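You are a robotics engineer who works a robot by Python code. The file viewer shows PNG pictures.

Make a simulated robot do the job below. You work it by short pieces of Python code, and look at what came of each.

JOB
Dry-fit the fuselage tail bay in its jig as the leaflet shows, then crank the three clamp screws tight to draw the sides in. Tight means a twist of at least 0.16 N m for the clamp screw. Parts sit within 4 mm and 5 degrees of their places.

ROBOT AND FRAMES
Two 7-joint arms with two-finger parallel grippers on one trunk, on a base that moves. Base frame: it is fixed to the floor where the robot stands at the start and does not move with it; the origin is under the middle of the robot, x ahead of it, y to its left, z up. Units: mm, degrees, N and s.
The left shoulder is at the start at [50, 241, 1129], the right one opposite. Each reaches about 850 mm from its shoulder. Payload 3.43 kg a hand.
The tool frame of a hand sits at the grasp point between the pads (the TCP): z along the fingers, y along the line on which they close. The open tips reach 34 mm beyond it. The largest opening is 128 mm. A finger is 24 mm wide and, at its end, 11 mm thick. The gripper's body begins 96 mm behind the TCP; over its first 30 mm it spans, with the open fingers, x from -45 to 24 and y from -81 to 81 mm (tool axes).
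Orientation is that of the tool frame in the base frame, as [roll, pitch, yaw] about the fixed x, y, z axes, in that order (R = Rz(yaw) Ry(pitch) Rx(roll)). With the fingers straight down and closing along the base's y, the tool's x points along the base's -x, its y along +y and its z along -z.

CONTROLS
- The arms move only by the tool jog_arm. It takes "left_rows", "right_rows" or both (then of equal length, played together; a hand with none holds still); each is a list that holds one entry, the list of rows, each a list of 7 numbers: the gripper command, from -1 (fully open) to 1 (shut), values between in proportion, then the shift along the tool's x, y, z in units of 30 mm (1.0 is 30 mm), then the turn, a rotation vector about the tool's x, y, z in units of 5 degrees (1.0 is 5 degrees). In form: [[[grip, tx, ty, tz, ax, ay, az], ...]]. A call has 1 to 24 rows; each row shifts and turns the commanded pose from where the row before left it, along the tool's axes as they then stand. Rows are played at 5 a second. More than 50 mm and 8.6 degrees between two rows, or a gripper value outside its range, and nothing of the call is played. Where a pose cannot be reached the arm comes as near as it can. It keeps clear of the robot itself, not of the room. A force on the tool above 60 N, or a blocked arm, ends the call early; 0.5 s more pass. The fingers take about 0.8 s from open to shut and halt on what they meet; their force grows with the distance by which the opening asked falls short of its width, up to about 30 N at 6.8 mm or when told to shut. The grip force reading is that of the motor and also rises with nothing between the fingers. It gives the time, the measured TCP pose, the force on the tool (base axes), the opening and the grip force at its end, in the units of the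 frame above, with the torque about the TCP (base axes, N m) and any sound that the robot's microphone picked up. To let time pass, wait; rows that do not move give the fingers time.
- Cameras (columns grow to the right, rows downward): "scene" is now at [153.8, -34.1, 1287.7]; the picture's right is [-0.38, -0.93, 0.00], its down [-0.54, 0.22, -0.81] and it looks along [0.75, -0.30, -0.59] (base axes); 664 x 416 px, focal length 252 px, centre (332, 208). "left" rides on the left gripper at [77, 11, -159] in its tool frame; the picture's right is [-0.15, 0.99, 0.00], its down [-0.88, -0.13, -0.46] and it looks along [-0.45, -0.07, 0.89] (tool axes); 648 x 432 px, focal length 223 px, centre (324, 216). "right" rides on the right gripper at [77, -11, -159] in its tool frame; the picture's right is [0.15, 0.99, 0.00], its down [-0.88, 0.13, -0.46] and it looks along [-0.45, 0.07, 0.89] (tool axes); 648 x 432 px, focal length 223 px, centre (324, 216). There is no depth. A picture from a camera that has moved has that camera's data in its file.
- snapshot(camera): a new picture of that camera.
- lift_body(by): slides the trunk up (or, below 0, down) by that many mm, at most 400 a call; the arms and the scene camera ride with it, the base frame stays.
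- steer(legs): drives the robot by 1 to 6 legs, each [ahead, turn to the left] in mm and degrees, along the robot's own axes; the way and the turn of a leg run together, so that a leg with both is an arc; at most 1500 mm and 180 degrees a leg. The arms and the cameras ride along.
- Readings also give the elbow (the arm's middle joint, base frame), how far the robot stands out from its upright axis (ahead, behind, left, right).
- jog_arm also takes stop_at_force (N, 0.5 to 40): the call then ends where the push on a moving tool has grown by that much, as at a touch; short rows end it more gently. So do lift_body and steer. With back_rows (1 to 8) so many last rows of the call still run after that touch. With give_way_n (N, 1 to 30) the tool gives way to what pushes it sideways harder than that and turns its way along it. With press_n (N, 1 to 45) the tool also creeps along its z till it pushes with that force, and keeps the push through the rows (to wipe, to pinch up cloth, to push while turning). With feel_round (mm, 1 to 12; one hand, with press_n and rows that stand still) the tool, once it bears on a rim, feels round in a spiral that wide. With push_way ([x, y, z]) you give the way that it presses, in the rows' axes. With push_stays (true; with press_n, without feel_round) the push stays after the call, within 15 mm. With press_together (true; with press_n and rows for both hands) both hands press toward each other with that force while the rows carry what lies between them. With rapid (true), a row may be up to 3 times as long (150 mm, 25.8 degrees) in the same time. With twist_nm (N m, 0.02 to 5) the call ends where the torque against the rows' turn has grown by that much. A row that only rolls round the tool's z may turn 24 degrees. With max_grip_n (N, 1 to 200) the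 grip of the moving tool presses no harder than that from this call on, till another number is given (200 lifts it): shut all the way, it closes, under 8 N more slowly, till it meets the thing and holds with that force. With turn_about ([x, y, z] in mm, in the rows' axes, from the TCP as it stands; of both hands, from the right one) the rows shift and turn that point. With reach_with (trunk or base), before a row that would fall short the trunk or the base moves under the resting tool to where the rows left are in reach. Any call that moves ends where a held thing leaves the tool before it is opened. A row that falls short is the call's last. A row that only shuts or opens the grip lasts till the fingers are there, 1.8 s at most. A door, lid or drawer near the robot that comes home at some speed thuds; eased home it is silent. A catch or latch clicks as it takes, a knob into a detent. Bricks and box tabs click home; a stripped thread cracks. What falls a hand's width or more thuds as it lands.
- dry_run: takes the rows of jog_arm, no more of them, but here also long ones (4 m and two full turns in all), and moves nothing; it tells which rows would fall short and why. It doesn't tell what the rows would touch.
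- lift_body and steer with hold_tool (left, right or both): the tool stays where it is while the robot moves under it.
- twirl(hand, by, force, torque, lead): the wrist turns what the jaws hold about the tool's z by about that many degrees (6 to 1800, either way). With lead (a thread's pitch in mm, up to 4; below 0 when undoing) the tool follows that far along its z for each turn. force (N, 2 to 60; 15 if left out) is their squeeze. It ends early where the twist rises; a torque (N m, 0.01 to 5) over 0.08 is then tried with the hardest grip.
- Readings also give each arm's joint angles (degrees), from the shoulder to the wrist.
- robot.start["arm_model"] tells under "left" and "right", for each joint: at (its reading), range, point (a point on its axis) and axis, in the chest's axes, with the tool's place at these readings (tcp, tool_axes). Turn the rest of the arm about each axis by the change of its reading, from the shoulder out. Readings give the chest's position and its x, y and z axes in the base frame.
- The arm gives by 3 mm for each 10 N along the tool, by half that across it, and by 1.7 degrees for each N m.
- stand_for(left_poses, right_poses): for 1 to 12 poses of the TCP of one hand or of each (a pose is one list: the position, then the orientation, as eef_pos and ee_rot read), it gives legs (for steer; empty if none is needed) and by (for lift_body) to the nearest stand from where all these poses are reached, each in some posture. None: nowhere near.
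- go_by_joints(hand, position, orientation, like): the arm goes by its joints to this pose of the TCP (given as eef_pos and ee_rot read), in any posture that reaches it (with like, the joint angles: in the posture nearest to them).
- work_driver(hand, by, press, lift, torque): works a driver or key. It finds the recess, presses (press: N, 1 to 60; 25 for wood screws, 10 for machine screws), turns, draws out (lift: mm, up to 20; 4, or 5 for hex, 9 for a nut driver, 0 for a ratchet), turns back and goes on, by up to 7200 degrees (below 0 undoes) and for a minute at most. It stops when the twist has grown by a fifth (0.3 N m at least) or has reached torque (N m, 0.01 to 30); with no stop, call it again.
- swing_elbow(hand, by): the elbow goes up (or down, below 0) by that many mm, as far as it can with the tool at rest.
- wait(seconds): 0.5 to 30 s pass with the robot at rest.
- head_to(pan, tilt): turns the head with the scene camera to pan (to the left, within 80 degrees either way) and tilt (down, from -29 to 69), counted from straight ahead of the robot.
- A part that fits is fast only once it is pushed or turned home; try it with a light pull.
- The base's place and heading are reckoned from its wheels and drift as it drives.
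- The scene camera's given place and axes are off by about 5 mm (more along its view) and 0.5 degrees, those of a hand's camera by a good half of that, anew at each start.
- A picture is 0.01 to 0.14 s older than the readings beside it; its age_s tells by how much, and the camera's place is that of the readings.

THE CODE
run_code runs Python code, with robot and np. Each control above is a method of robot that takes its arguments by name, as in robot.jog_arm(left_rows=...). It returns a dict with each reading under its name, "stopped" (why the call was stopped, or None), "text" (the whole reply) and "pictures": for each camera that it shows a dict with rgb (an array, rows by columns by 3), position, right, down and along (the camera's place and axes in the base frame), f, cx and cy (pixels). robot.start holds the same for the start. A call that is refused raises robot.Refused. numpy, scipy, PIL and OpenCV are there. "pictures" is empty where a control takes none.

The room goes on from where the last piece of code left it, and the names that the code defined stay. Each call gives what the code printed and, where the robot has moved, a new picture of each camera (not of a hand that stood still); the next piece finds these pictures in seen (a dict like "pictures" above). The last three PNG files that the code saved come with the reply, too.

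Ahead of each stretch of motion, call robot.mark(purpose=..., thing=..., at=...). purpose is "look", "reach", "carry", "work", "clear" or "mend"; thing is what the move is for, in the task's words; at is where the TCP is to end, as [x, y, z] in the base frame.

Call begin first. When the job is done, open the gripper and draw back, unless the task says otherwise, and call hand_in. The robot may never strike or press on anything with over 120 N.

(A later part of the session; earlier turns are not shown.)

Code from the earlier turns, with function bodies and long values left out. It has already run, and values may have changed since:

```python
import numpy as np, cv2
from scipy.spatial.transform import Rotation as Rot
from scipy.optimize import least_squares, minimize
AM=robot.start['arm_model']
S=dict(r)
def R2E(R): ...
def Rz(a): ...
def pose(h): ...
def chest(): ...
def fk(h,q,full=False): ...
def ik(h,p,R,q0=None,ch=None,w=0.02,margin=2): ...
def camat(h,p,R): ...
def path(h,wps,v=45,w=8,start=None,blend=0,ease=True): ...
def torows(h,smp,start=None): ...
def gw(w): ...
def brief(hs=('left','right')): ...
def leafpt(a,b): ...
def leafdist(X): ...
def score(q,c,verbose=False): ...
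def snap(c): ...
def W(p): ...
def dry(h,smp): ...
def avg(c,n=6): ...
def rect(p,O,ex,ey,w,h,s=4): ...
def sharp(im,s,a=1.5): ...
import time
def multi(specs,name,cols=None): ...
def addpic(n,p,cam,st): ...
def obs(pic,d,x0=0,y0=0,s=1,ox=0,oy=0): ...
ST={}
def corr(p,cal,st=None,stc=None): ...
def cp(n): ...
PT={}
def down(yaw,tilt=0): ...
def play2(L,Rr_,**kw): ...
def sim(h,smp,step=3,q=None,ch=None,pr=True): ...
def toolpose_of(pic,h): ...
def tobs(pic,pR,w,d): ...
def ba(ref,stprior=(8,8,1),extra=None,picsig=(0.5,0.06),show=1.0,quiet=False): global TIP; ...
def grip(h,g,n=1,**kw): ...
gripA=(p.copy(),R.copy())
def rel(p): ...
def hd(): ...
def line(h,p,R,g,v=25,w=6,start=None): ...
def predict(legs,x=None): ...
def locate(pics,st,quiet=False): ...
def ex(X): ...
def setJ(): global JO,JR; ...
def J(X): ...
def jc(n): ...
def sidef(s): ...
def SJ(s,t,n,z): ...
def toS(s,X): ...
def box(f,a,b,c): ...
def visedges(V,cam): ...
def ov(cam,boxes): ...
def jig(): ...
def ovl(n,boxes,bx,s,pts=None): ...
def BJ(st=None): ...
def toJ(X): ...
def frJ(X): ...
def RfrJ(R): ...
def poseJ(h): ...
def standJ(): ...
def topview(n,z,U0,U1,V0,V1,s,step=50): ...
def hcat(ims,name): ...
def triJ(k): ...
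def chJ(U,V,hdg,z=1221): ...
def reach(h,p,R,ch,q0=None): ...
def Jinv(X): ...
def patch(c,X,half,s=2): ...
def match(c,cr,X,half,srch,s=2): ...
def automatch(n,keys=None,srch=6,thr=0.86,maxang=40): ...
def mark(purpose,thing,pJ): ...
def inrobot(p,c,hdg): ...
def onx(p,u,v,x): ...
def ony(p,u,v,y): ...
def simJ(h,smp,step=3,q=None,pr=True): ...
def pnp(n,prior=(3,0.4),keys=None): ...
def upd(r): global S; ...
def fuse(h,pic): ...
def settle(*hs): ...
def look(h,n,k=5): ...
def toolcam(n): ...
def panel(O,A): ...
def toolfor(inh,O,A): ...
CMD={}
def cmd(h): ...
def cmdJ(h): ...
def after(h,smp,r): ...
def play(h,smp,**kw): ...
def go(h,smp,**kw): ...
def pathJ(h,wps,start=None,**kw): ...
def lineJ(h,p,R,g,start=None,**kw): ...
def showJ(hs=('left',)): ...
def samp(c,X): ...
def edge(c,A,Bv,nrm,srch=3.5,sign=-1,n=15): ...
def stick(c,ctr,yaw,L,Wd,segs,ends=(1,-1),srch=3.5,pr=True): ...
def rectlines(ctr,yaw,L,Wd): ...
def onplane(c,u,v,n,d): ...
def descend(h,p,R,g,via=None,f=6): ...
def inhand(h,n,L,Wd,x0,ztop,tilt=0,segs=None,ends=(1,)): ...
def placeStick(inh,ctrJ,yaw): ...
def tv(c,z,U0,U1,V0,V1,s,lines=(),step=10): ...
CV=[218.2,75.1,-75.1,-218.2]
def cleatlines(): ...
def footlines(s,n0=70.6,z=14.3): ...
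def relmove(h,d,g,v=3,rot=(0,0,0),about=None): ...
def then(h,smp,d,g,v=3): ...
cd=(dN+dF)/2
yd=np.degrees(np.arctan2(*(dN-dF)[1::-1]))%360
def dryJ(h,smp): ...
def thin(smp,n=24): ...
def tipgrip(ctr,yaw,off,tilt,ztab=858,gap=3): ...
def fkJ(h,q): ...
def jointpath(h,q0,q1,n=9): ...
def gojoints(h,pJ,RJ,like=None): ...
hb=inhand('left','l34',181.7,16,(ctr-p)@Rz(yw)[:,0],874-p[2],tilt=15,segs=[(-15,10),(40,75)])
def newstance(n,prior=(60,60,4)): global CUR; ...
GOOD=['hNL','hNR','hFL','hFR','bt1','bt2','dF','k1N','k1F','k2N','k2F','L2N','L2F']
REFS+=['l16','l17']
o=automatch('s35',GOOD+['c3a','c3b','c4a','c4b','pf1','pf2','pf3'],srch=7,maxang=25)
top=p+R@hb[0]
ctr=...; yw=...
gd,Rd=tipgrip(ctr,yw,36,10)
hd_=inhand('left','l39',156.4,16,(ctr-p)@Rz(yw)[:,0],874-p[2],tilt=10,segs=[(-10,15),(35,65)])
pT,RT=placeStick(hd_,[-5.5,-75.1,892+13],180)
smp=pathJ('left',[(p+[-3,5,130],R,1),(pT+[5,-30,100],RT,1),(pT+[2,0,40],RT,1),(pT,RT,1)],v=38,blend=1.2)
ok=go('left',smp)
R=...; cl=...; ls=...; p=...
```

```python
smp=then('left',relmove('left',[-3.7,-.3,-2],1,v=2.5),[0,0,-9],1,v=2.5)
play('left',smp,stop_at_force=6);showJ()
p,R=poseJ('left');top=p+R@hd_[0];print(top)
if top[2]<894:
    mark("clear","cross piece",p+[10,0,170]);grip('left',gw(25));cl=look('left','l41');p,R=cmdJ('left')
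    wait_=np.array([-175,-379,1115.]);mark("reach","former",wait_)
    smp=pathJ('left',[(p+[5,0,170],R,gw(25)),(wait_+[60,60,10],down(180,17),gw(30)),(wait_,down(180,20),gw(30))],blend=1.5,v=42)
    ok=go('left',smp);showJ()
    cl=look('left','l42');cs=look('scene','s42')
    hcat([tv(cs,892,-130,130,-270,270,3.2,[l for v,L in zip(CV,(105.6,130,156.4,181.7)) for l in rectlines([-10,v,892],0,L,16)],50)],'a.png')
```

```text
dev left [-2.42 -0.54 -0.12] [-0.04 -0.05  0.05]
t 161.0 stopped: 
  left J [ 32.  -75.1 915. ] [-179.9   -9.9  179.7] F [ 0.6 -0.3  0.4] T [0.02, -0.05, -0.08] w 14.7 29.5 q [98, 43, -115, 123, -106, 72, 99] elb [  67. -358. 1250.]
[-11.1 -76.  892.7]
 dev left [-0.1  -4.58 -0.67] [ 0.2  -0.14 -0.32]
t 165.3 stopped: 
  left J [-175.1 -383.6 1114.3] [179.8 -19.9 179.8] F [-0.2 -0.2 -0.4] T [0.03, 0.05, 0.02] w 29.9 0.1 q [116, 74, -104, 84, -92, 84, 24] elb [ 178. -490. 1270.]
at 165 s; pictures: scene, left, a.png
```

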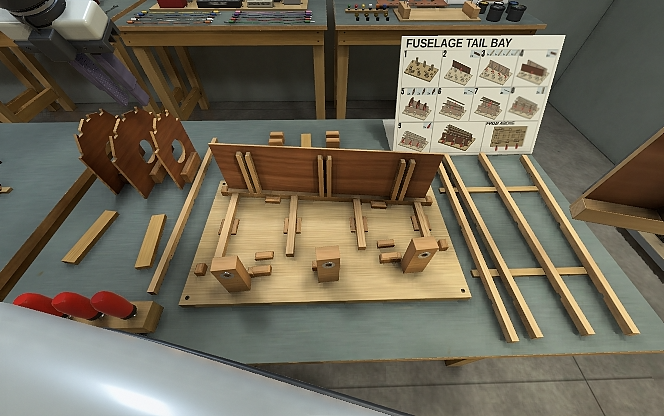

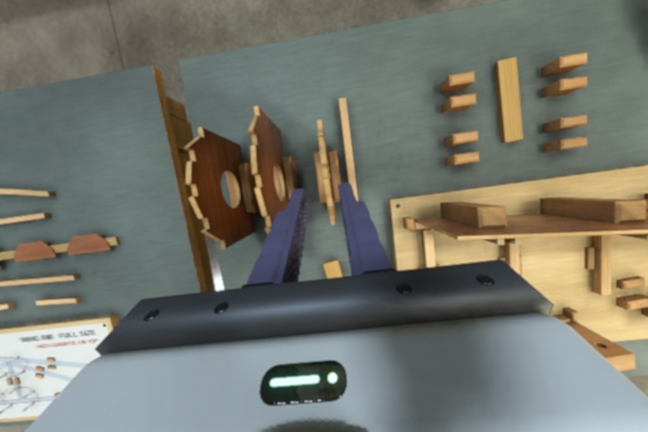

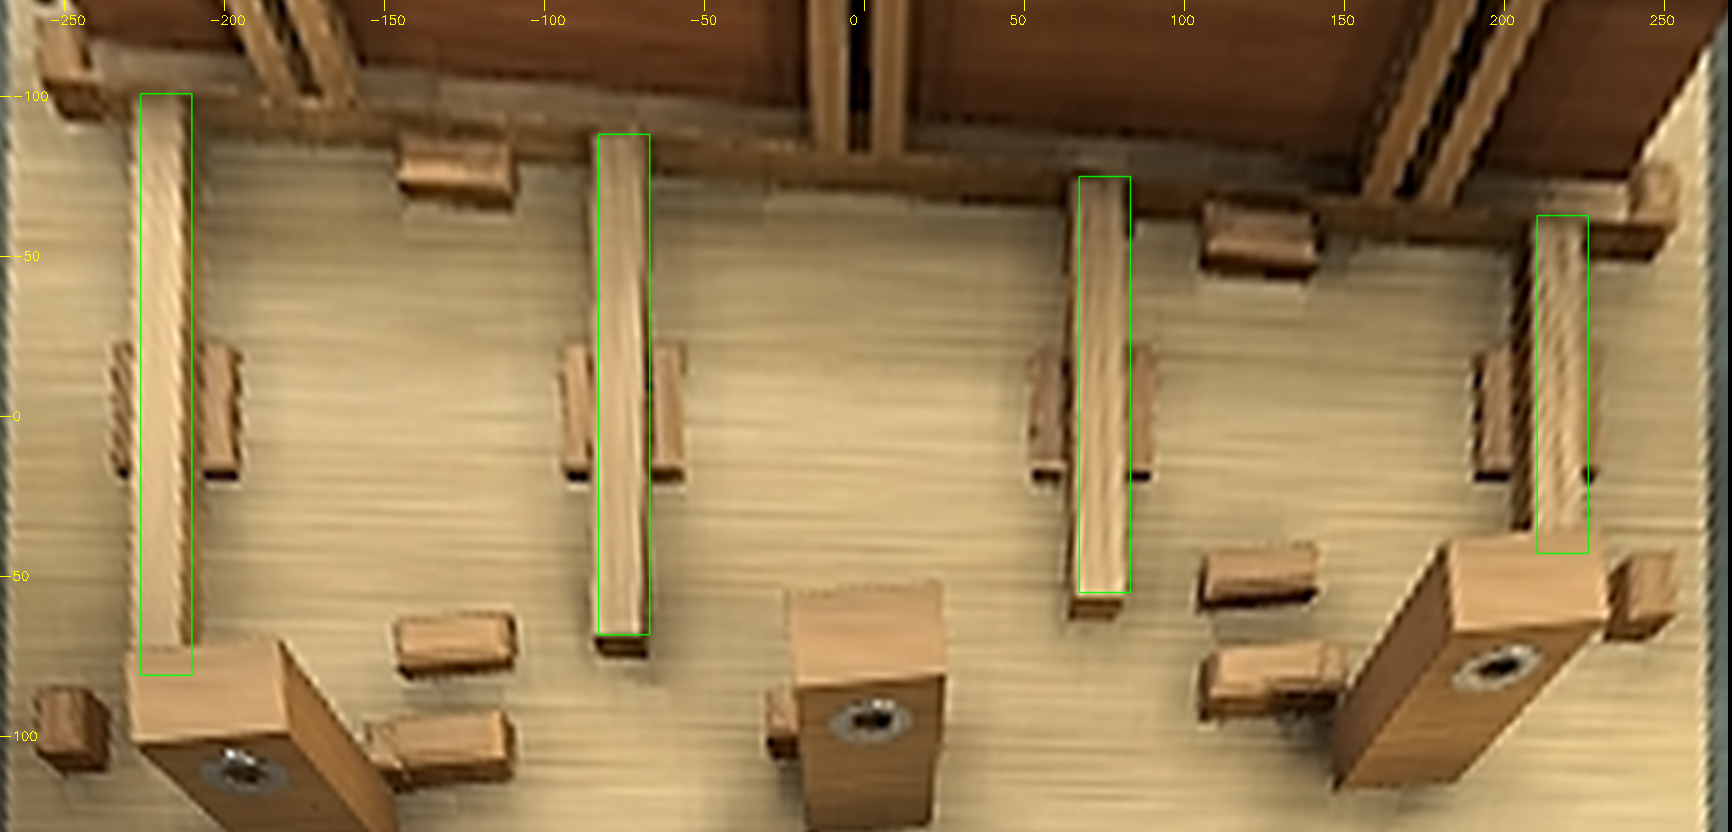

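```python
def panel(O,A):
    f=lambda t,n,z:O+A@np.array([t,n,z],float)
    B=[box(f,(-240,240),(-2.2,2.2),(0,150)),box(f,(-240,240),(-14,-2.2),(0,16))]
    for s in(-170.6,0,170.6):
        for k in(-1,1): B.append(box(f,(s+k*5.5,s+k*14.3),(-14,-2.2),(16,135)))
    return B
p0,R0=gripA;m_=(PT['AtL']+PT['AtR'])/2;print(R0.T@(m_-p0),R0.T@((PT['u2a']+PT['u2b'])/2-p0))
inA=(np.array([31.5,0,143.6]),np.array([[1,0,0],[0,1,0],[0,0,-1.]]).T)
Af=sidef(1);pA,RA=toolfor(inA,SJ(1,-7.2,87,0),Af);print(pA,R2E(RA))
settle('right');CMD.pop('right',None)
cands={'1':[([40,300,1240],down(175),1),([60,-10,1190],down(100),1),(pA+[0,0,115],RA,1)],
'2':[([150,520,1200],down(215),1),([40,330,1200],down(170),1),([60,-10,1190],down(100),1),(pA+[0,0,115],RA,1)],
'3':[([180,400,1200],down(235),1),([120,200,1190],down(130),1),([60,-10,1190],down(100),1),(pA+[0,0,115],RA,1)]}
for k,wp in cands.items():
    s_=pathJ('right',wp+[(pA,RA,1)],v=48,w=8.4,ease=False);print(k,len(s_),dryJ('right',thin(s_))[:230])
o=simJ('right',pathJ('right',cands['1']+[(pA,RA,1)]),3)
```

```text
[32.7 -0.1 -6.8] [33.4 -8.4  8.6]
[  80.   -31.  1019.6] [180.   0.  95.]
1 23 right hand would fall short: row 10, 11, 12, 13, 14, 15, 16, 17 (row 10: joint 2, 6 at its end (1 is at the shoulder); short by 19.0 mm and 5.0 degrees; another posture of the arm reaches the last pose; with reach_with the robot l
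2 23 right hand would fall short: row 12, 13, 14, 15, 16, 17 (row 12: joint 1, 2 at its end (1 is at the shoulder); short by 21.0 mm and 4.0 degrees; another posture of the arm reaches the last pose; with reach_with the robot looks for
3 25 right hand would fall short: row 15, 16, 17, 18, 19, 20, 21, 22, 23, 24 (row 15: joint 2 at its end (1 is at the shoulder); short by 8.0 mm and 2.0 degrees; another posture of the arm reaches the last pose; with reach_with the rob
0 [  3 141  10  86 -39 102 -81] 0.0 tcp [ 242.  483. 1311.] elb [ 526.  419. 1469.]
3 [ -6 145  18  88 -35  96 -52] 0.0 tcp [ 187.  433. 1292.] elb [ 483.  409. 1480.]
6 [-19 145  35  86 -40  95 -19] 0.0 tcp [ 132.  383. 1272.] elb [ 427.  421. 1466.]
9 [-41 145  63  80 -53 101  15] 0.0 tcp [  76.  333. 1253.] elb [ 350.  437. 1419.]
10 [-59 145  89  79 -67 111  30] 1.4 tcp [  60.  315. 1247.] elb [ 305.  447. 1364.]
11 [-59 145  90  81 -67 108  40] 11.3 tcp [  48.  295. 1241.] elb [ 303.  448. 1361.]
12 [-60 145  90  85 -66 104  50] 20.1 tcp [  43.  270. 1235.] elb [ 303.  448. 1360.]
13 [-59 145  90  89 -65 100  61] 28.1 tcp [  44.  243. 1231.] elb [ 303.  448. 1361.]
14 [-59 145  90  93 -64  96  71] 36.8 tcp [  46.  214. 1226.] elb [ 304.  448. 1362.]
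15 [-59 145  90  96 -63  92  82] 46.4 tcp [  47.  186. 1222.] elb [ 304.  448. 1362.]
16 [-59 145  90 100 -63  87  91] 56.8 tcp [  49.  158. 1217.] elb [ 304.  448. 1362.]
17 [-59 145  90 103 -62  83 101] 68.0 tcp [  51.  129. 1212.] elb [ 303.  448. 1361.]
18 [-60 145  90 106 -63  78 111] 79.9 tcp [  53.  101. 1208.] elb [ 302.  448. 1359.]
19 [-60 145  90 109 -63  73 120] 92.5 tcp [  55.   73. 1203.] elb [ 301.  449. 1358.]
20 [-61 145  90 111 -63  69 129] 105.9 tcp [  56.   44. 1199.] elb [ 300.  449. 1354.]
21 [-62 145  90 114 -65  64 139] 118.7 tcp [  59.   17. 1191.] elb [ 297.  450. 1349.]
22 [-64 145  89 117 -67  60 148] 128.5 tcp [  65.   -5. 1175.] elb [ 294.  451. 1342.]
23 [-64 145  86 120 -68  55 152] 134.9 tcp [  72.  -21. 1150.] elb [ 293.  451. 1341.]
24 [-64 145  81 123 -71  51 155] 138.6 tcp [  77.  -28. 1115.] elb [ 293.  451. 1340.]
25 [-64 145  76 125 -75  46 156] 142.8 tcp [  80.  -31. 1076.] elb [ 292.  452. 1338.]
26 [-64 145  70 127 -78  41 157] 148.6 tcp [  80.  -31. 1037.] elb [ 292.  452. 1336.]
27 [-64 145  68 127 -80  39 157] 152.2 tcp [  80.  -31. 1020.] elb [ 292.  453. 1335.]
at 165 s; pictures: scene
```

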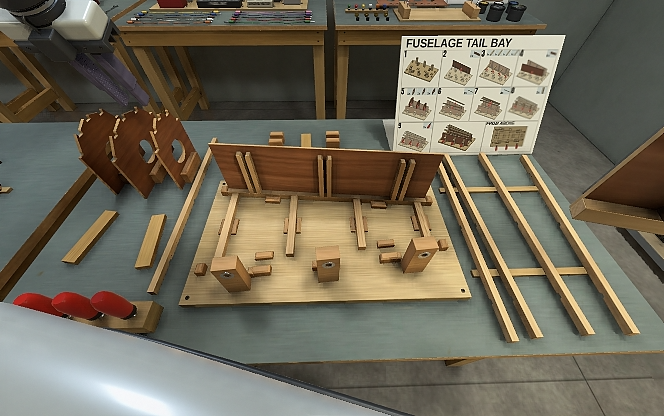

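```python
def panel_ok(smp):
    cJ=standJ()[0];worst=1e9
    for p_,R_,g in smp:
        P_=toJ(p_);Q=BJ()[0]@R_
        pts=np.array([P_+Q@[x,0,z] for x in np.linspace(-209,273,12) for z in(-7,144)])
        worst=min(worst,np.min(np.linalg.norm(pts[:,:2]-cJ[:2],axis=1))-200)
        inj=(np.abs(pts[:,1])<270)&(pts[:,0]<20)&(pts[:,0]>-150)
        if inj.any(): worst=min(worst,pts[inj,2].min()-1026+15)
        inj=(np.abs(pts[:,1])<220)&(pts[:,0]<150)&(pts[:,0]>20)
        if inj.any(): worst=min(worst,pts[inj,2].min()-972+25)
        worst=min(worst,pts[:,2].min()-890)
    return worst
rng=np.random.default_rng(1);found=[];t0=time.time();n=0
hovA=pA+[-1,0,115]
while time.time()-t0<100 and n<400:
    w1=np.array([rng.uniform(130,300),rng.uniform(330,560),rng.uniform(1060,1200)]);y1=rng.uniform(215,254)
    w2=np.array([rng.uniform(40,200),rng.uniform(150,380),rng.uniform(1100,1200)]);y2=rng.uniform(130,200)
    wp=[(w1,down(y1),1),(w2,down(y2),1),([70,30,1180],down(102),1),(hovA,RA,1)]
    s_=pathJ('right',wp,v=44,w=8,ease=False)
    if panel_ok(s_)<20: continue
    n+=1
    if 'every row' in dryJ('right',thin(s_+lineJ('right',pA,RA,1,v=60,start=(hovA,RA)))): found.append((len(s_),panel_ok(s_),wp))
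print(n,len(found),time.time()-t0)
for L,c_,wp in sorted(found,key=lambda x:x[0])[:12]: print(L,round(c_),wp[0][0],round(R2E(wp[0][1])[2]%360),wp[1][0],round(R2E(wp[1][1])[2]%360))
```

```text
85 0 100.01099252700806
at 165 s; pictures: scene
```

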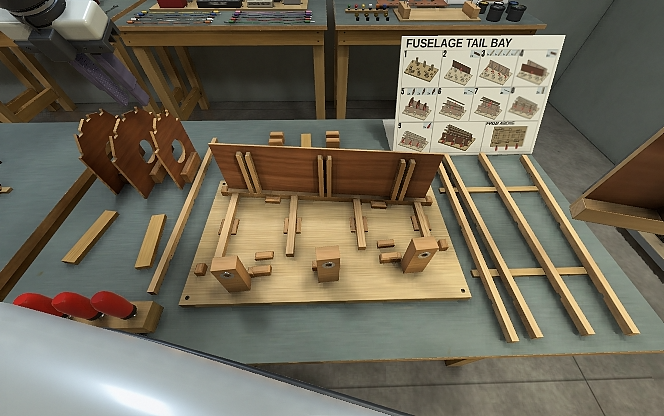

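```python
found=[];t0=time.time()
for r1 in([245,-470,1085],[220,-400,1085],[200,-460,1070],[230,-360,1070],[260,-400,1060],[200,-400,1130],[180,-520,1080],[250,-330,1100]):
  for r2 in([400,-380,1085],[400,-280,1120]):
    w1=toJ(rel(r1));w2=toJ(rel(r2))
    wp=[(w1,down(240),1),(w2,down(205),1),([50,200,1180],down(150),1),([70,20,1180],down(102),1),(hovA,RA,1)]
    s_=pathJ('right',wp,v=44,w=8,ease=False,blend=1)
    t=dryJ('right',thin(s_+lineJ('right',pA,RA,1,v=60,start=(hovA,RA))))
    print(r1,r2,len(s_),round(panel_ok(s_)),t[:100])
```

```text
[245, -470, 1085] [400, -380, 1085] 25 19 right hand would fall short: row 15, 16, 17, 18, 19, 20, 21, 22, 23, 24 (row 15: joint 2 at its end 
[245, -470, 1085] [400, -280, 1120] 26 -44 right hand would fall short: row 15, 16, 17, 18, 19, 20, 21, 22, 23, 24 (row 15: joint 1, 2 at its e
[220, -400, 1085] [400, -380, 1085] 25 18 right hand would fall short: row 15, 16, 17, 18, 19, 20, 21, 22, 23, 24 (row 15: joint 1, 2 at its e
[220, -400, 1085] [400, -280, 1120] 26 -43 right hand would fall short: row 15, 16, 17, 18, 19, 20, 21, 22, 23, 24 (row 15: joint 1, 2 at its e
[200, -460, 1070] [400, -380, 1085] 26 18 right hand would fall short: row 16, 17, 18, 19, 20, 21, 22, 23, 24 (row 16: joint 1, 2 at its end (
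[200, -460, 1070] [400, -280, 1120] 28 -51 right hand would fall short: row 15, 16, 17, 18, 19, 20, 21, 22, 23, 24 (row 15: joint 1, 2 at its e
[230, -360, 1070] [400, -380, 1085] 26 -16 right hand would fall short: row 15, 16, 17, 18, 19, 20, 21, 22, 23, 24 (row 15: joint 2 at its end 
[230, -360, 1070] [400, -280, 1120] 26 -47 right hand would fall short: row 15, 16, 17, 18, 19, 20, 21, 22, 23, 24 (row 15: joint 1, 2 at its e
[260, -400, 1060] [400, -380, 1085] 25 18 right hand would fall short: row 15, 16, 17, 18, 19, 20, 21, 22, 23, 24 (row 15: joint 2 at its end 
[260, -400, 1060] [400, -280, 1120] 25 -56 right hand would fall short: row 14, 15, 16, 17, 18, 19, 20, 21, 22, 23, 24 (row 14: joint 1, 2 at i
[200, -400, 1130] [400, -380, 1085] 25 19 right hand would fall short: row 15, 16, 17, 18, 19, 20, 21, 22, 23, 24 (row 15: joint 1, 2 at its e
[200, -400, 1130] [400, -280, 1120] 26 -33 right hand would fall short: row 15, 16, 17, 18, 19, 20, 21, 22, 23, 24 (row 15: joint 1, 2 at its e
[180, -520, 1080] [400, -380, 1085] 28 20 right hand would fall short: row 16, 17, 18, 19, 20, 21, 22, 23, 24 (row 16: joint 2 at its end (1 i
[180, -520, 1080] [400, -280, 1120] 29 -42 right hand would fall short: row 16, 17, 18, 19, 20, 21, 22, 23, 24 (row 16: joint 1, 2 at its end (
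[250, -330, 1100] [400, -380, 1085] 25 5 right hand would fall short: row 15, 16, 17, 18, 19, 20, 21, 22, 23, 24 (row 15: joint 1, 2 at its e
[250, -330, 1100] [400, -280, 1120] 25 -41 right hand would fall short: row 14, 15, 16, 17, 18, 19, 20, 21, 22, 23, 24 (row 14: joint 1, 2 at i
at 165 s; pictures: scene
```

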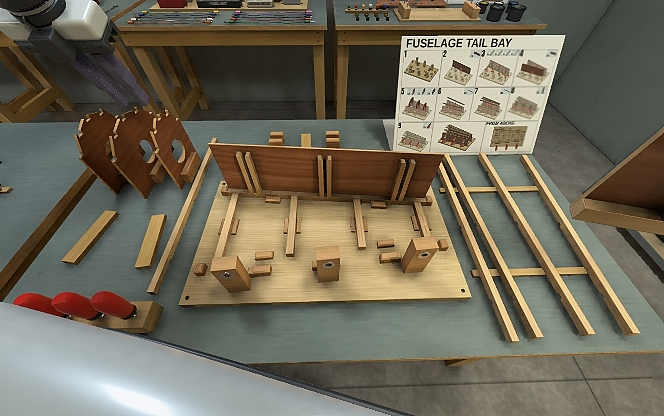

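```python
def ik_elb(h,p,R,q0,ez):
    c,C=chest();pl=C.T@(p-c);Rl=C.T@R;rg=np.array(AM[h]['range'])
    def f(q):
        T,RR,pts=fk(h,q,True);return np.r_[T-pl,np.degrees(Rot.from_matrix(RR.T@Rl).as_rotvec())*3,.3*(pts[3][2]+c[2]-ez),.01*(q-q0)]
    s=least_squares(f,np.clip(q0,rg[:,0]+1.1,rg[:,1]-1.1),bounds=(rg[:,0]+1,rg[:,1]-1));return s.x,np.linalg.norm(s.fun[:6]),fk(h,s.x,True)[2][3]
for r1,yw_ in(([245,-460,1070],245),([270,-440,1065],245)):
    w1=toJ(rel(r1));s_=pathJ('right',[(w1,down(yw_),1)]);q=simJ('right',s_,pr=False)[-1][0];print(r1,w1,q,panel_ok(s_))
    for ez in range(1360,1190,-30):
        q,e,el=ik_elb('right',frJ(w1),RfrJ(down(yw_)),q,ez);print('  ',ez,np.round(q),round(e,1),np.round(el))
    s2_=pathJ('right',[([120,420,1085],down(215),1),([50,300,1185],down(170),1),([70,20,1180],down(102),1),(hovA,RA,1),(pA,RA,1)],start=(w1,down(yw_)))
    print(panel_ok(s2_[:-4]));o=simJ('right',s2_,4,q=q)
```

```text
[245, -460, 1070] [ 351.3  494.2 1070. ] [ 33.3 130.1 -39.8 127.9 -62.8  71.3 -71.9] 35.95399999999995
   1360 [ 41. 125. -42. 128. -67.  78. -69.] 0.0 [ -48. -504.  134.]
   1330 [ 49. 120. -46. 128. -70.  84. -66.] 0.0 [ -49. -517.  104.]
   1300 [ 59. 116. -51. 128. -73.  90. -64.] 0.0 [ -48. -526.   74.]
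   1270 [ 71. 113. -59. 128. -76.  96. -63.] 0.0 [ -44. -534.   44.]
   1240 [ 86. 110. -69. 128. -79. 102. -61.] 0.0 [ -38. -539.   14.]
   1210 [103. 109. -83. 128. -81. 108. -60.] 0.0 [ -28. -541.  -16.]
-73.86847185684019
0 [103 104 -83 127 -81 107 -54] 0.0 tcp [ 331.  488. 1071.] elb [ 616.  510. 1216.]
4 [101  73 -86 111 -81 103 -19] 0.0 tcp [ 179.  439. 1081.] elb [ 454.  539. 1249.]
8 [105  52 -86  97 -79 104  13] 0.0 tcp [  94.  375. 1122.] elb [ 351.  508. 1280.]
12 [111  37 -86  87 -73 107  48] 0.0 tcp [  56.  297. 1178.] elb [ 291.  459. 1320.]
16 [114  24 -87  88 -68 103  89] 0.0 tcp [  58.  187. 1183.] elb [ 252.  405. 1346.]
20 [118   8 -90  83 -63  97 127] 0.0 tcp [  66.   72. 1181.] elb [ 222.  325. 1371.]
24 [116  -7 -95  80 -63  87 155] 0.0 tcp [  78.  -24. 1114.] elb [ 199.  251. 1358.]
27 [ 108   -9 -103   84  -70   77  158] 0.0 tcp [  80.  -31. 1020.] elb [ 183.  245. 1316.]
[270, -440, 1065] [ 321.8  481.8 1065. ] [ 25.  127.2 -31.3 127.5 -63.   69.8 -66.2] 30.955999999999904
   1360 [ 33. 121. -33. 127. -68.  77. -63.] 0.0 [ -15. -514.  134.]
   1330 [ 40. 115. -37. 127. -71.  83. -60.] 0.0 [ -17. -526.  104.]
   1300 [ 50. 111. -43. 127. -74.  89. -58.] 0.0 [ -15. -536.   74.]
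   1270 [ 64. 107. -52. 127. -77.  95. -57.] 0.0 [ -11. -543.   44.]
   1240 [ 83. 104. -68. 127. -79. 101. -56.] 0.0 [  -4. -547.   14.]
   1210 [109. 103. -90. 127. -82. 107. -55.] 0.0 [   4. -548.  -16.]
-77.09650438019389
0 [109  98 -91 126 -82 106 -49] 0.0 tcp [ 302.  476. 1067.] elb [ 586.  522. 1218.]
4 [107  68 -93 108 -80 100 -15] 0.0 tcp [ 157.  430. 1083.] elb [ 433.  536. 1263.]
8 [110  50 -92  96 -75 102  17] 0.0 tcp [  88.  365. 1131.] elb [ 347.  502. 1300.]
12 [116  35 -92  87 -69 104  51] 0.0 tcp [  54.  287. 1181.] elb [ 293.  452. 1340.]
16 [119  22 -94  88 -64  98  91] 0.0 tcp [  59.  178. 1183.] elb [ 258.  397. 1367.]
20 [123   7 -95  83 -58  93 127] 0.0 tcp [  67.   67. 1181.] elb [ 231.  317. 1391.]
24 [ 120   -8 -100   81  -58   82  152] 0.0 tcp [  78.  -25. 1111.] elb [ 209.  244. 1377.]
27 [ 113  -10 -108   84  -64   72  156] 0.0 tcp [  80.  -31. 1020.] elb [ 190.  236. 1339.]
at 165 s; pictures: none, as the robot has not moved
```

```python
mark("carry","front side",pA)
w1=toJ(rel([262,-450,1068]))
go('right',pathJ('right',[(w1,down(246),1)],v=38));showJ(('right',))
dz=1232-S['right_elbow'][2];print(dz)
r=upd(robot.swing_elbow(hand='right',by=float(dz)));settle('right');CMD.pop('right',None);showJ(('right',))
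for wp in ([([170,470,1150],down(225),1),([55,310,1195],down(172),1),([70,20,1185],down(102),1),(hovA,RA,1)],):
    s_=pathJ('right',wp,v=44,w=8.2,blend=1.2);print(len(s_),panel_ok(s_),dryJ('right',thin(s_+lineJ('right',pA,RA,1,v=60,start=(hovA,RA)))))
```

```text
dev right [ 0.51  1.39 -0.39] [-0.29  0.13 -0.08]
t 167.3 stopped: 
  right J [ 332.7  490.6 1067.6] [ 180.    -0.3 -114.1] F [-0.8 -0.1 -2. ] T [0.08, -0.02, -0.02] w 3.8 30.1 q [32, 126, -36, 127, -64, 74, -69] elb [ 622.  461. 1379.]
-147.4000000000001
t 169.2 stopped: 
  right J [ 332.8  490.2 1067.2] [-179.8   -0.  -114. ] F [ 0.2 -0.1 -2.2] T [0.1, 0.01, 0.0] w 3.8 30.2 q [86, 106, -70, 127, -79, 102, -60] elb [ 627.  504. 1240.]
22 -19.155607148261993 every row is in reach
at 169 s; pictures: scene, right
```

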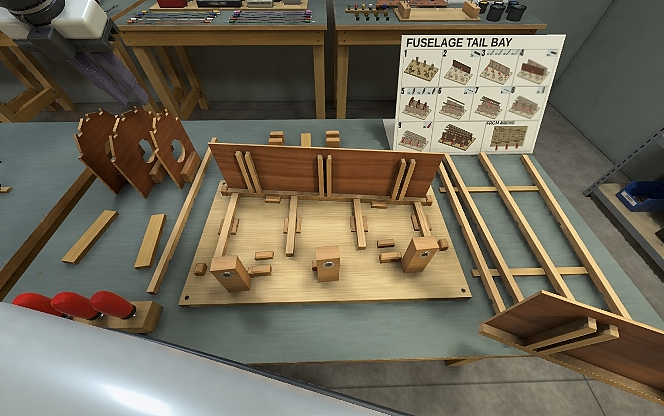

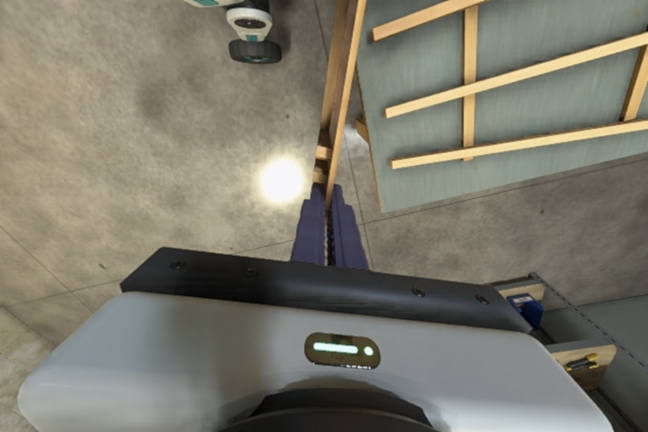

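```python
def arm_clear(h,smp,ptsf):
    o=simJ(h,smp,pr=False);w=1e9
    for (p_,R_,g),(q,e,pts) in zip(smp,o):
        X=ptsf(toJ(p_),BJ()[0]@R_);arm=np.r_[np.linspace(pts[1],pts[3],8),np.linspace(pts[3],pts[5],8)]
        w=min(w,np.min(np.linalg.norm(X[:,None]-arm[None],axis=2))-65)
    return w
pf=lambda P_,Q:np.array([P_+Q@[x,0,z] for x in np.linspace(-209,273,20) for z in(-7,70,144)])
wp=[([190,490,1165],down(228),1),([75,390,1205],down(190),1),([55,200,1200],down(140),1),([70,10,1185],down(100),1),(hovA,RA,1)]
s_=pathJ('right',wp,v=44,w=8.2,blend=1.2);a_,b_=panel_ok(s_),arm_clear('right',s_,pf);print(len(s_),a_,b_)
if a_>15 and b_>30:
    go('right',s_);showJ(('right',))
    cr=look('right','r43');cs=look('scene','s43');cl=look('left','l43')
    p,R=poseJ('right');O,A=p+R@inA[0],R@inA[1];print('panel',toS(1,O),R2E(sidef(1).T@A))
    o=automatch('s43',GOOD,srch=6,maxang=25);print(o);o=automatch('r43',GOOD,srch=6);print(o)
    Bp=panel(O,A)
    multi([ovl('s43',Bp[:1],(120,100,560,320),4)],'a.png')
    multi([ovl('r43',Bp[:2]+Bp[4:6]+jig(),(255,0,405,260),5)],'b.png')
```

```text
23 31.25974550183446 66.09999959918005
 dev right [-1.56 -2.93  0.29] [-0.06  0.33  0.19]
t 174.4 stopped: 
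  right J [  77.5  -33.9 1134.8] [-179.7    0.    95.2] F [-0.6  0.4 -2.9] T [-0.08, -0.04, -0.01] w 3.8 30.1 q [128, -10, -104, 77, -49, 81, 148] elb [ 228.  229. 1404.]
panel [-10.   83.3 115.3] [-0.3  0.  -0.2]
{'hFL': array([ 0.5, -2.2]), 'hFR': array([-0.9, -2.2]), 'L2N': array([-0.4, -3. ])}
{'k1N': array([ 5. , -0.7]), 'k1F': array([ 4.5, -1.1]), 'L2N': array([ 4.3, -0.3])}
at 174 s; pictures: scene, right, a.png, b.png
```

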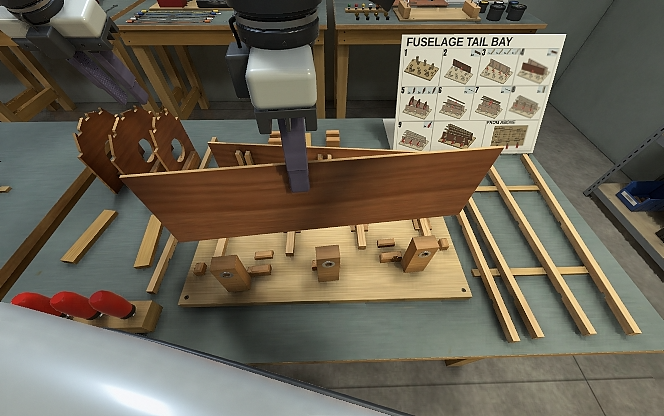

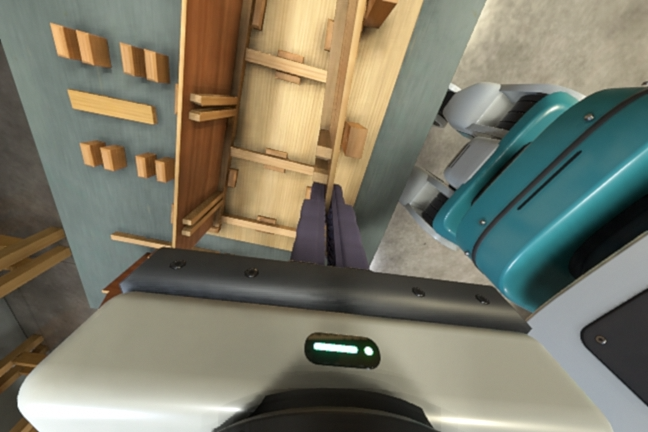

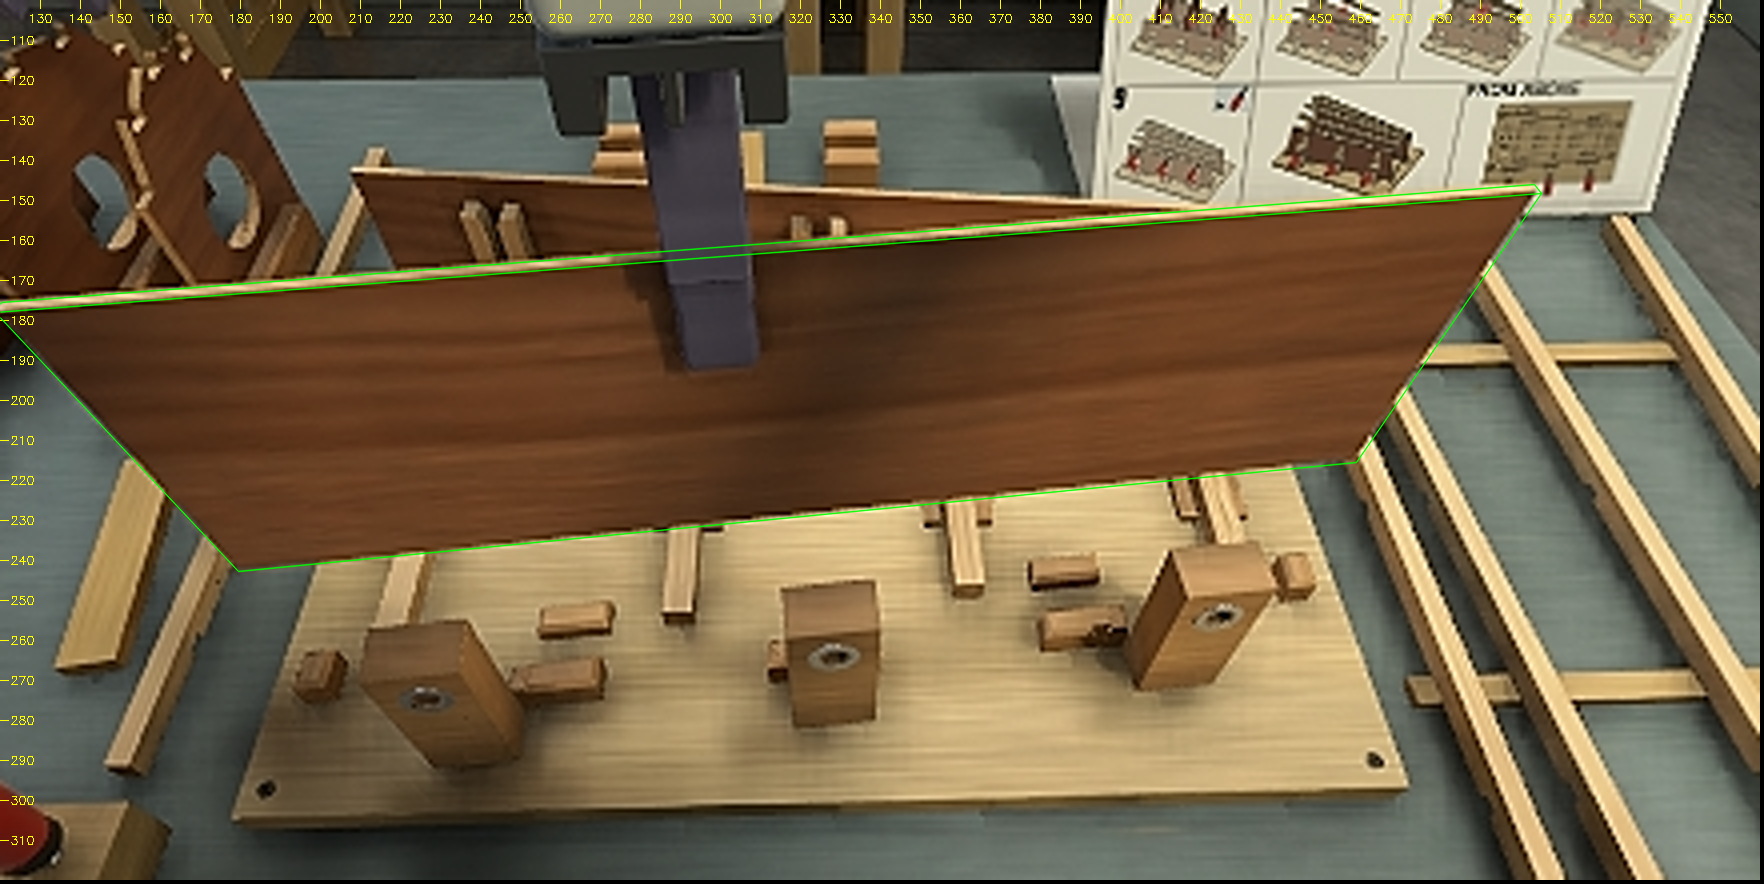

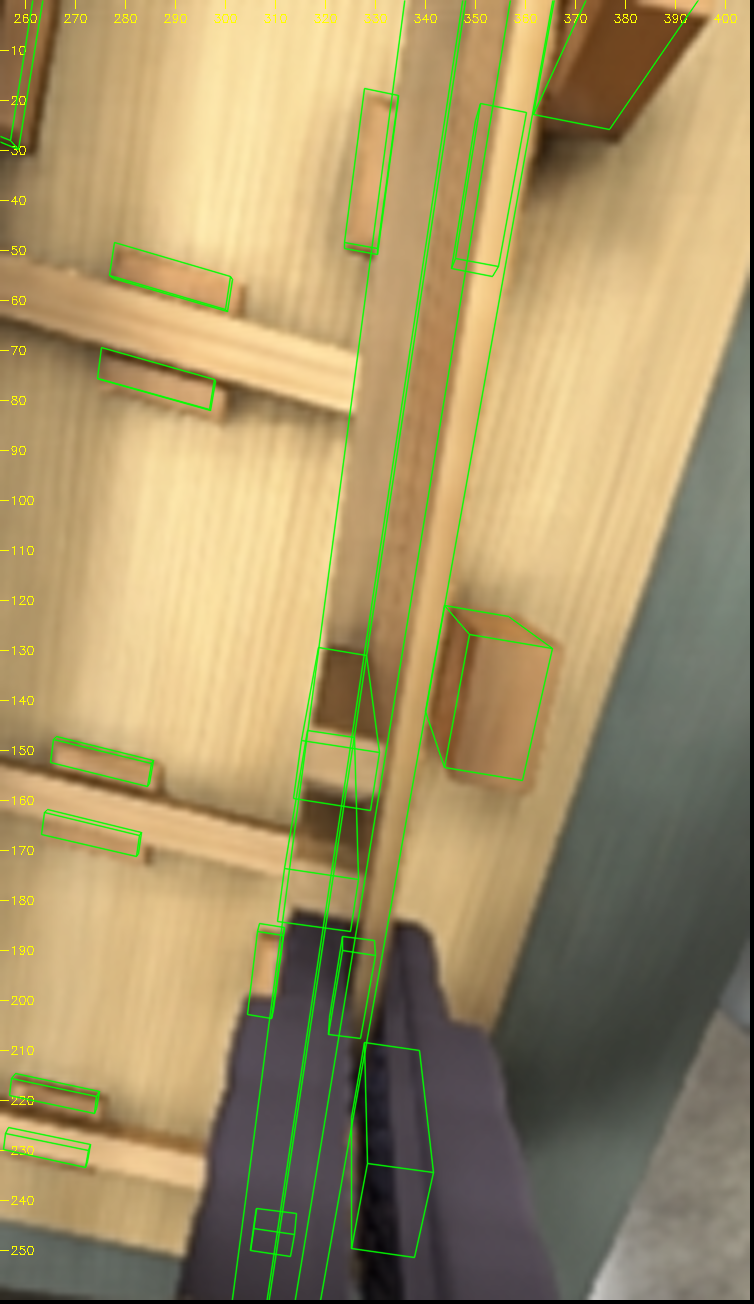

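```python
pT,RT=toolfor(inA,SJ(1,-9.0,89.8,25),Af)
smp=pathJ('right',[(pT+[0,0,60],RT,1),(pT+[0,0,6],RT,1)],v=22,w=3,blend=.5);smp=then('right',smp,[0,0,-6],1,v=3)
go('right',smp);showJ(('right',))
cr=look('right','r44');cs=look('scene','s44')
p,R=poseJ('right');O,A=p+R@inA[0],R@inA[1];print('panel',toS(1,O),R2E(sidef(1).T@A))
o=automatch('s44',GOOD+['pf1','pf2','pf3'],srch=6,maxang=25);cs2=pnp('s44',(2,.2))
Bp=panel(O,A);JB=jig()
multi([(cs,(170,235,280,290),8),(cs,(370,215,480,270),8),ovl(cs2,Bp[:1]+JB[9:15],(170,235,280,290),8),ovl(cs2,Bp[:1]+JB[9:15],(370,215,480,270),8)],'a.png',2)
multi([(cr,(250,0,400,200),6),ovl(cr,Bp[:2]+JB,(250,0,400,200),6)],'b.png')
```

```text
dev right [ 0.26  1.12 -0.63] [0.23 0.02 0.11]
t 176.1 stopped: 
  right J [  83.2  -31.4 1043.9] [-180.    -0.2   95.1] F [ 0.2 -0.4 -2.8] T [-0.09, -0.01, 0.01] w 3.8 30.0 q [122, -11, -111, 84, -54, 70, 152] elb [ 207.  225. 1377.]
panel [-7.3 90.1 24.5] [-0.  -0.2 -0.1]
s44 d [0.28 1.08 0.26 0.11 0.01 0.03] n 4 rms 0.20393021024123723
at 176 s; pictures: scene, right, a.png, b.png
```

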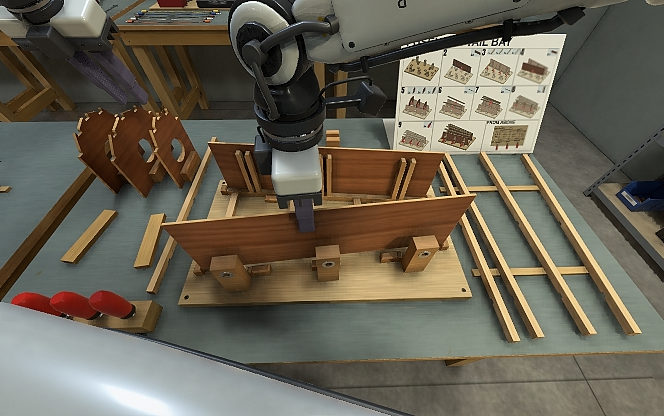

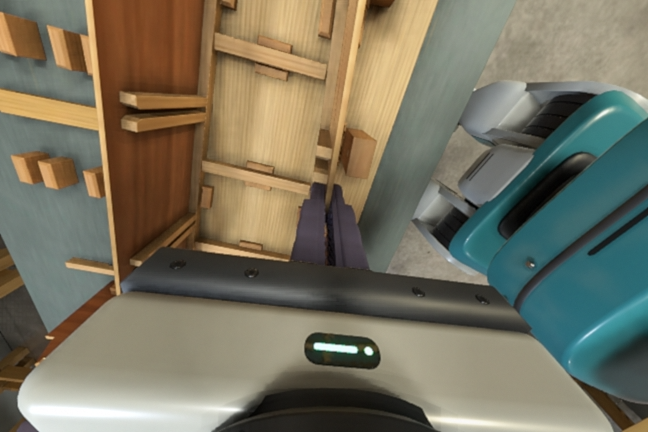

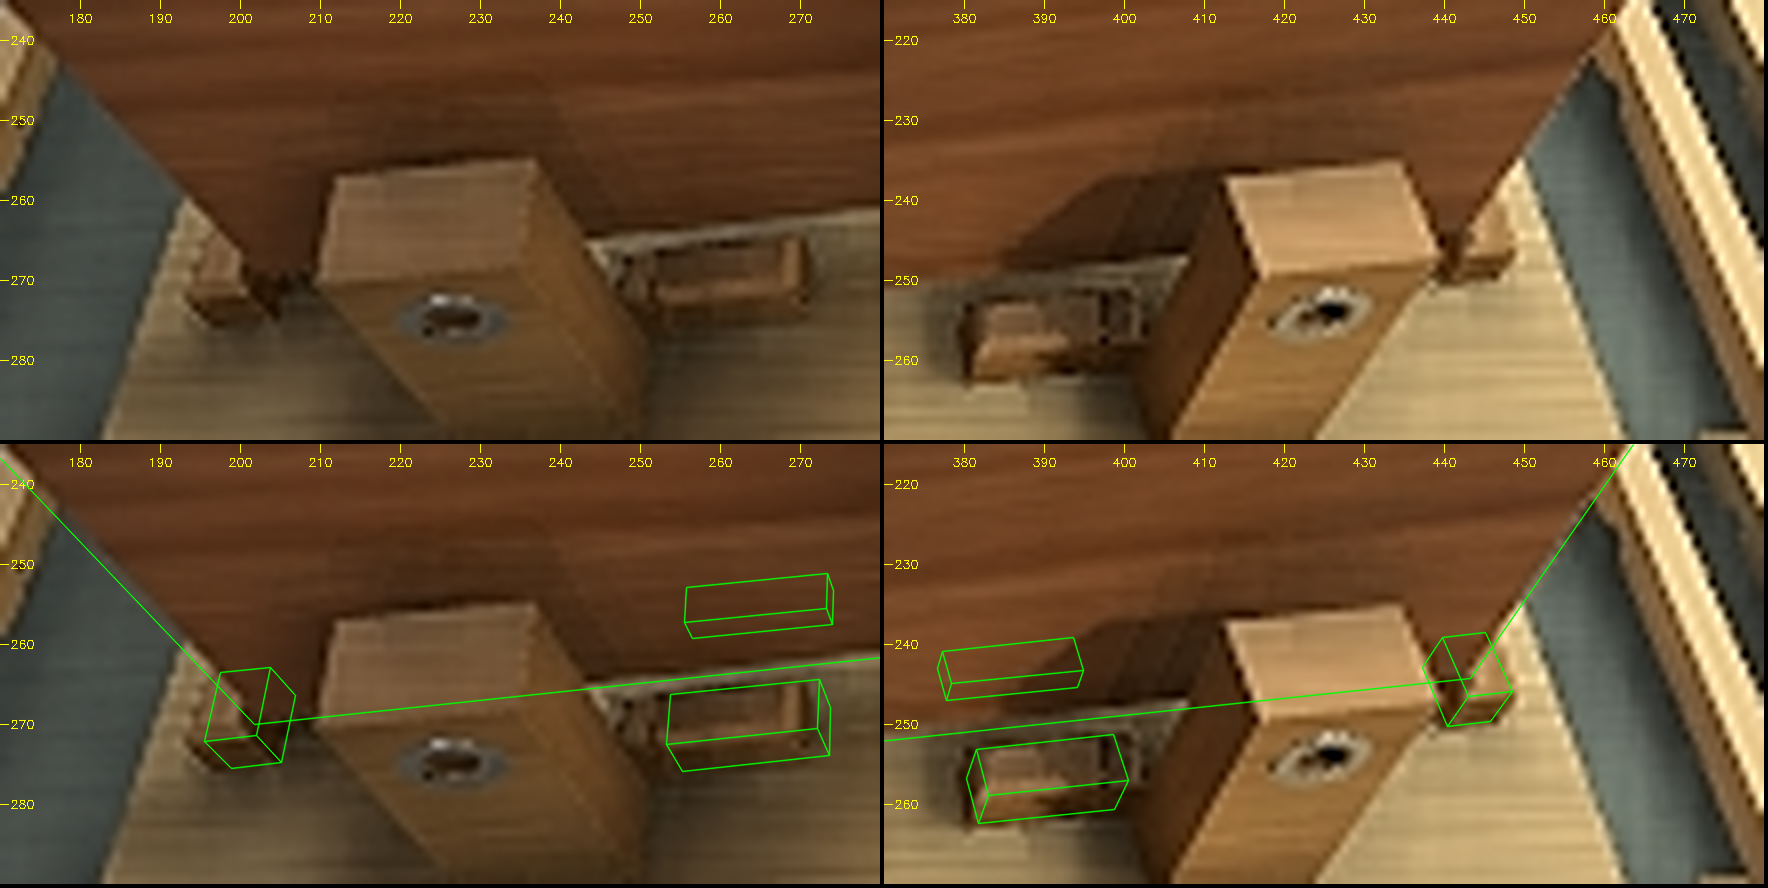

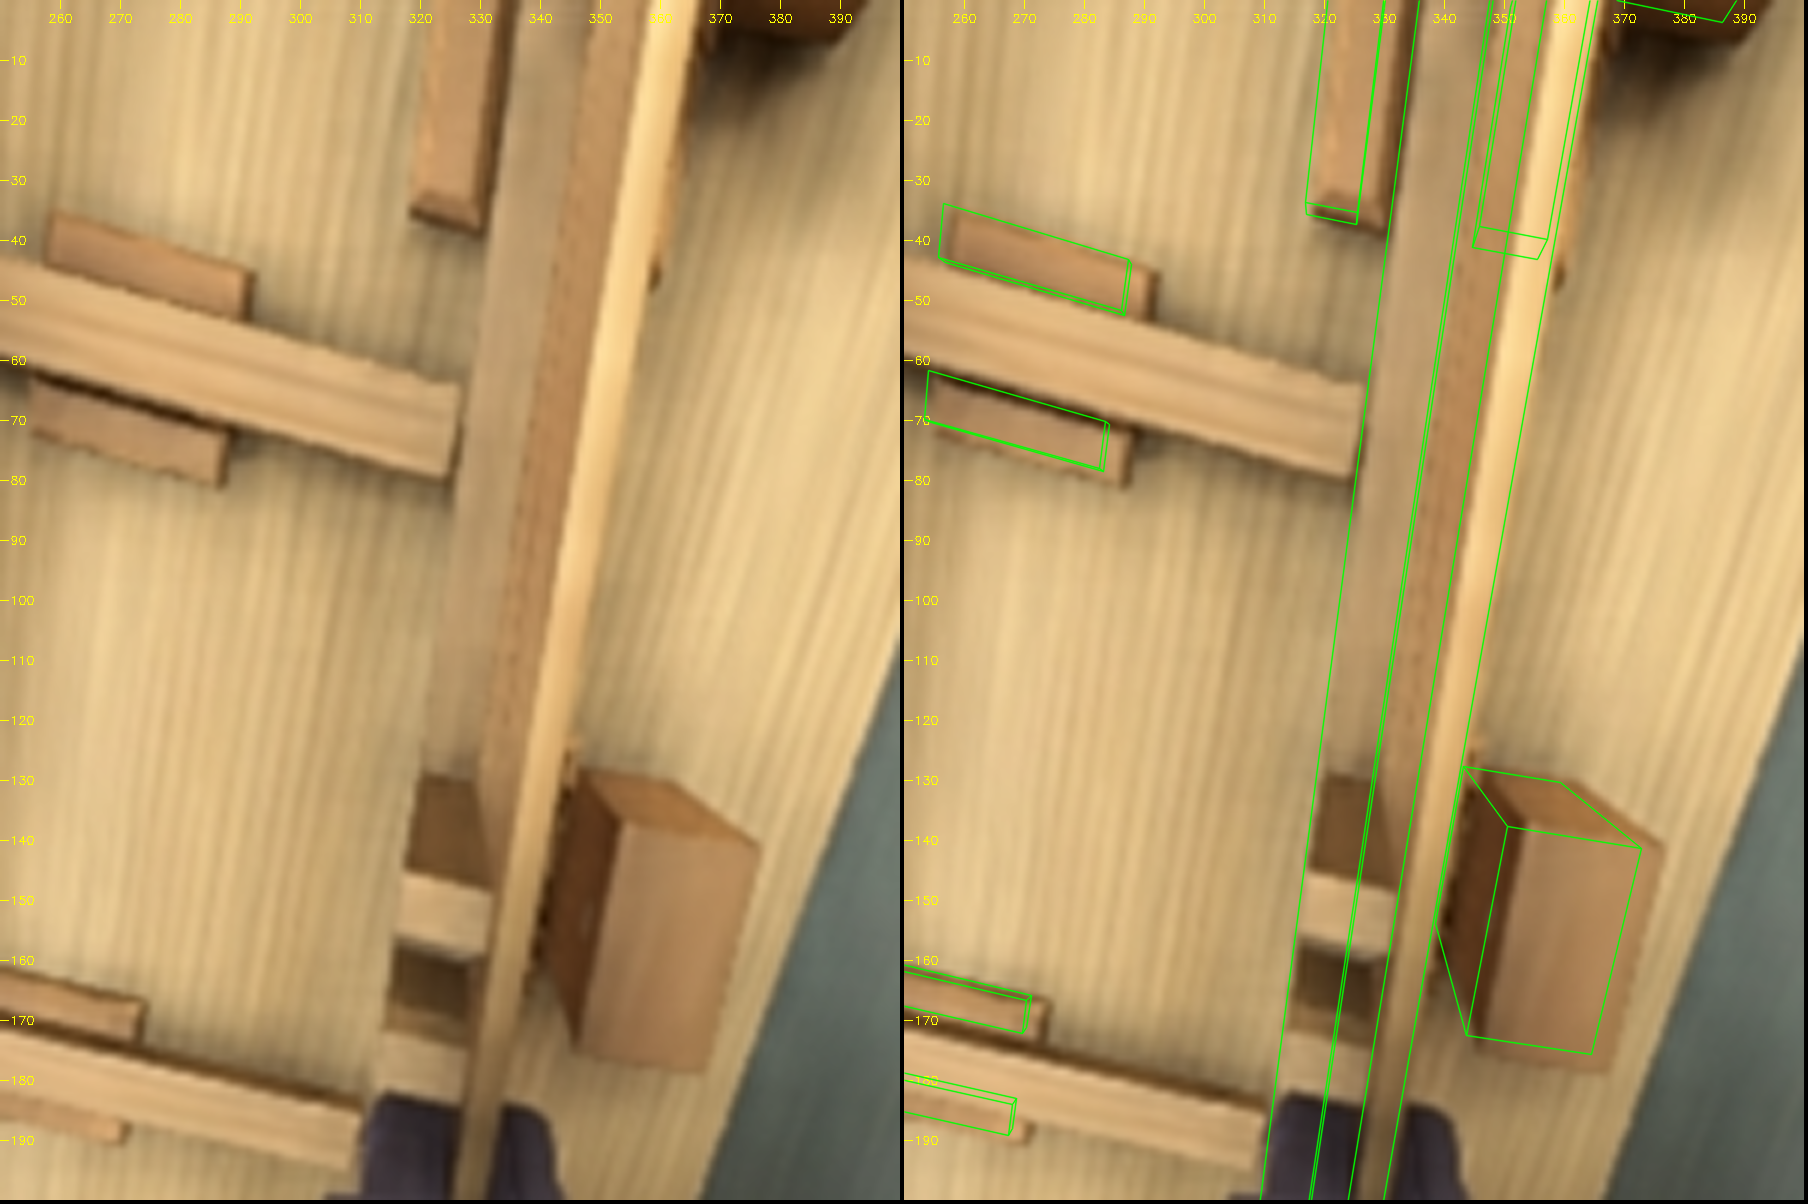

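```python
import inspect
print(poseJ('right'),poseJ('left'))
print(S.keys())
```

```text
(array([  83.2,  -31.4, 1043.9]), array([[-0.1,  1. , -0. ],
       [ 1. ,  0.1,  0. ],
       [ 0. , -0. , -1. ]])) (array([-176.1, -384.2, 1113.4]), array([[-0.9,  0. , -0.3],
       [ 0. ,  1. ,  0. ],
       [ 0.3,  0. , -0.9]]))
dict_keys(['stopped', 'text', 't', 'left_eef_pos', 'left_ee_rot', 'left_wrist_force', 'left_ft_torque', 'left_width', 'left_grip_force', 'left_joint angles', 'left_elbow', 'right_eef_pos', 'right_ee_rot', 'right_wrist_force', 'right_ft_torque', 'right_width', 'right_grip_force', 'right_joint angles', 'right_elbow', 'trunk travel left (down, up)', 'robot x, y, heading', 'stands out', 'chest position', 'chest axes', 'head pan, tilt', 'pictures', "left joints allow a turn about the tool's z of", "right joints allow a turn about the tool's z of", 'left_mean force', 'right_mean force', 'cut short', 'the trunk leant on something, up to 5 N', 'stopped in row 8 (left hand)', 'the trunk leant on something, up to 4 N', 'stopped in row 9 (left hand)', 'stopped in row 7 (left hand)', 'stopped in row 6 (left hand)'])
at 176 s; pictures: none, as the robot has not moved
```

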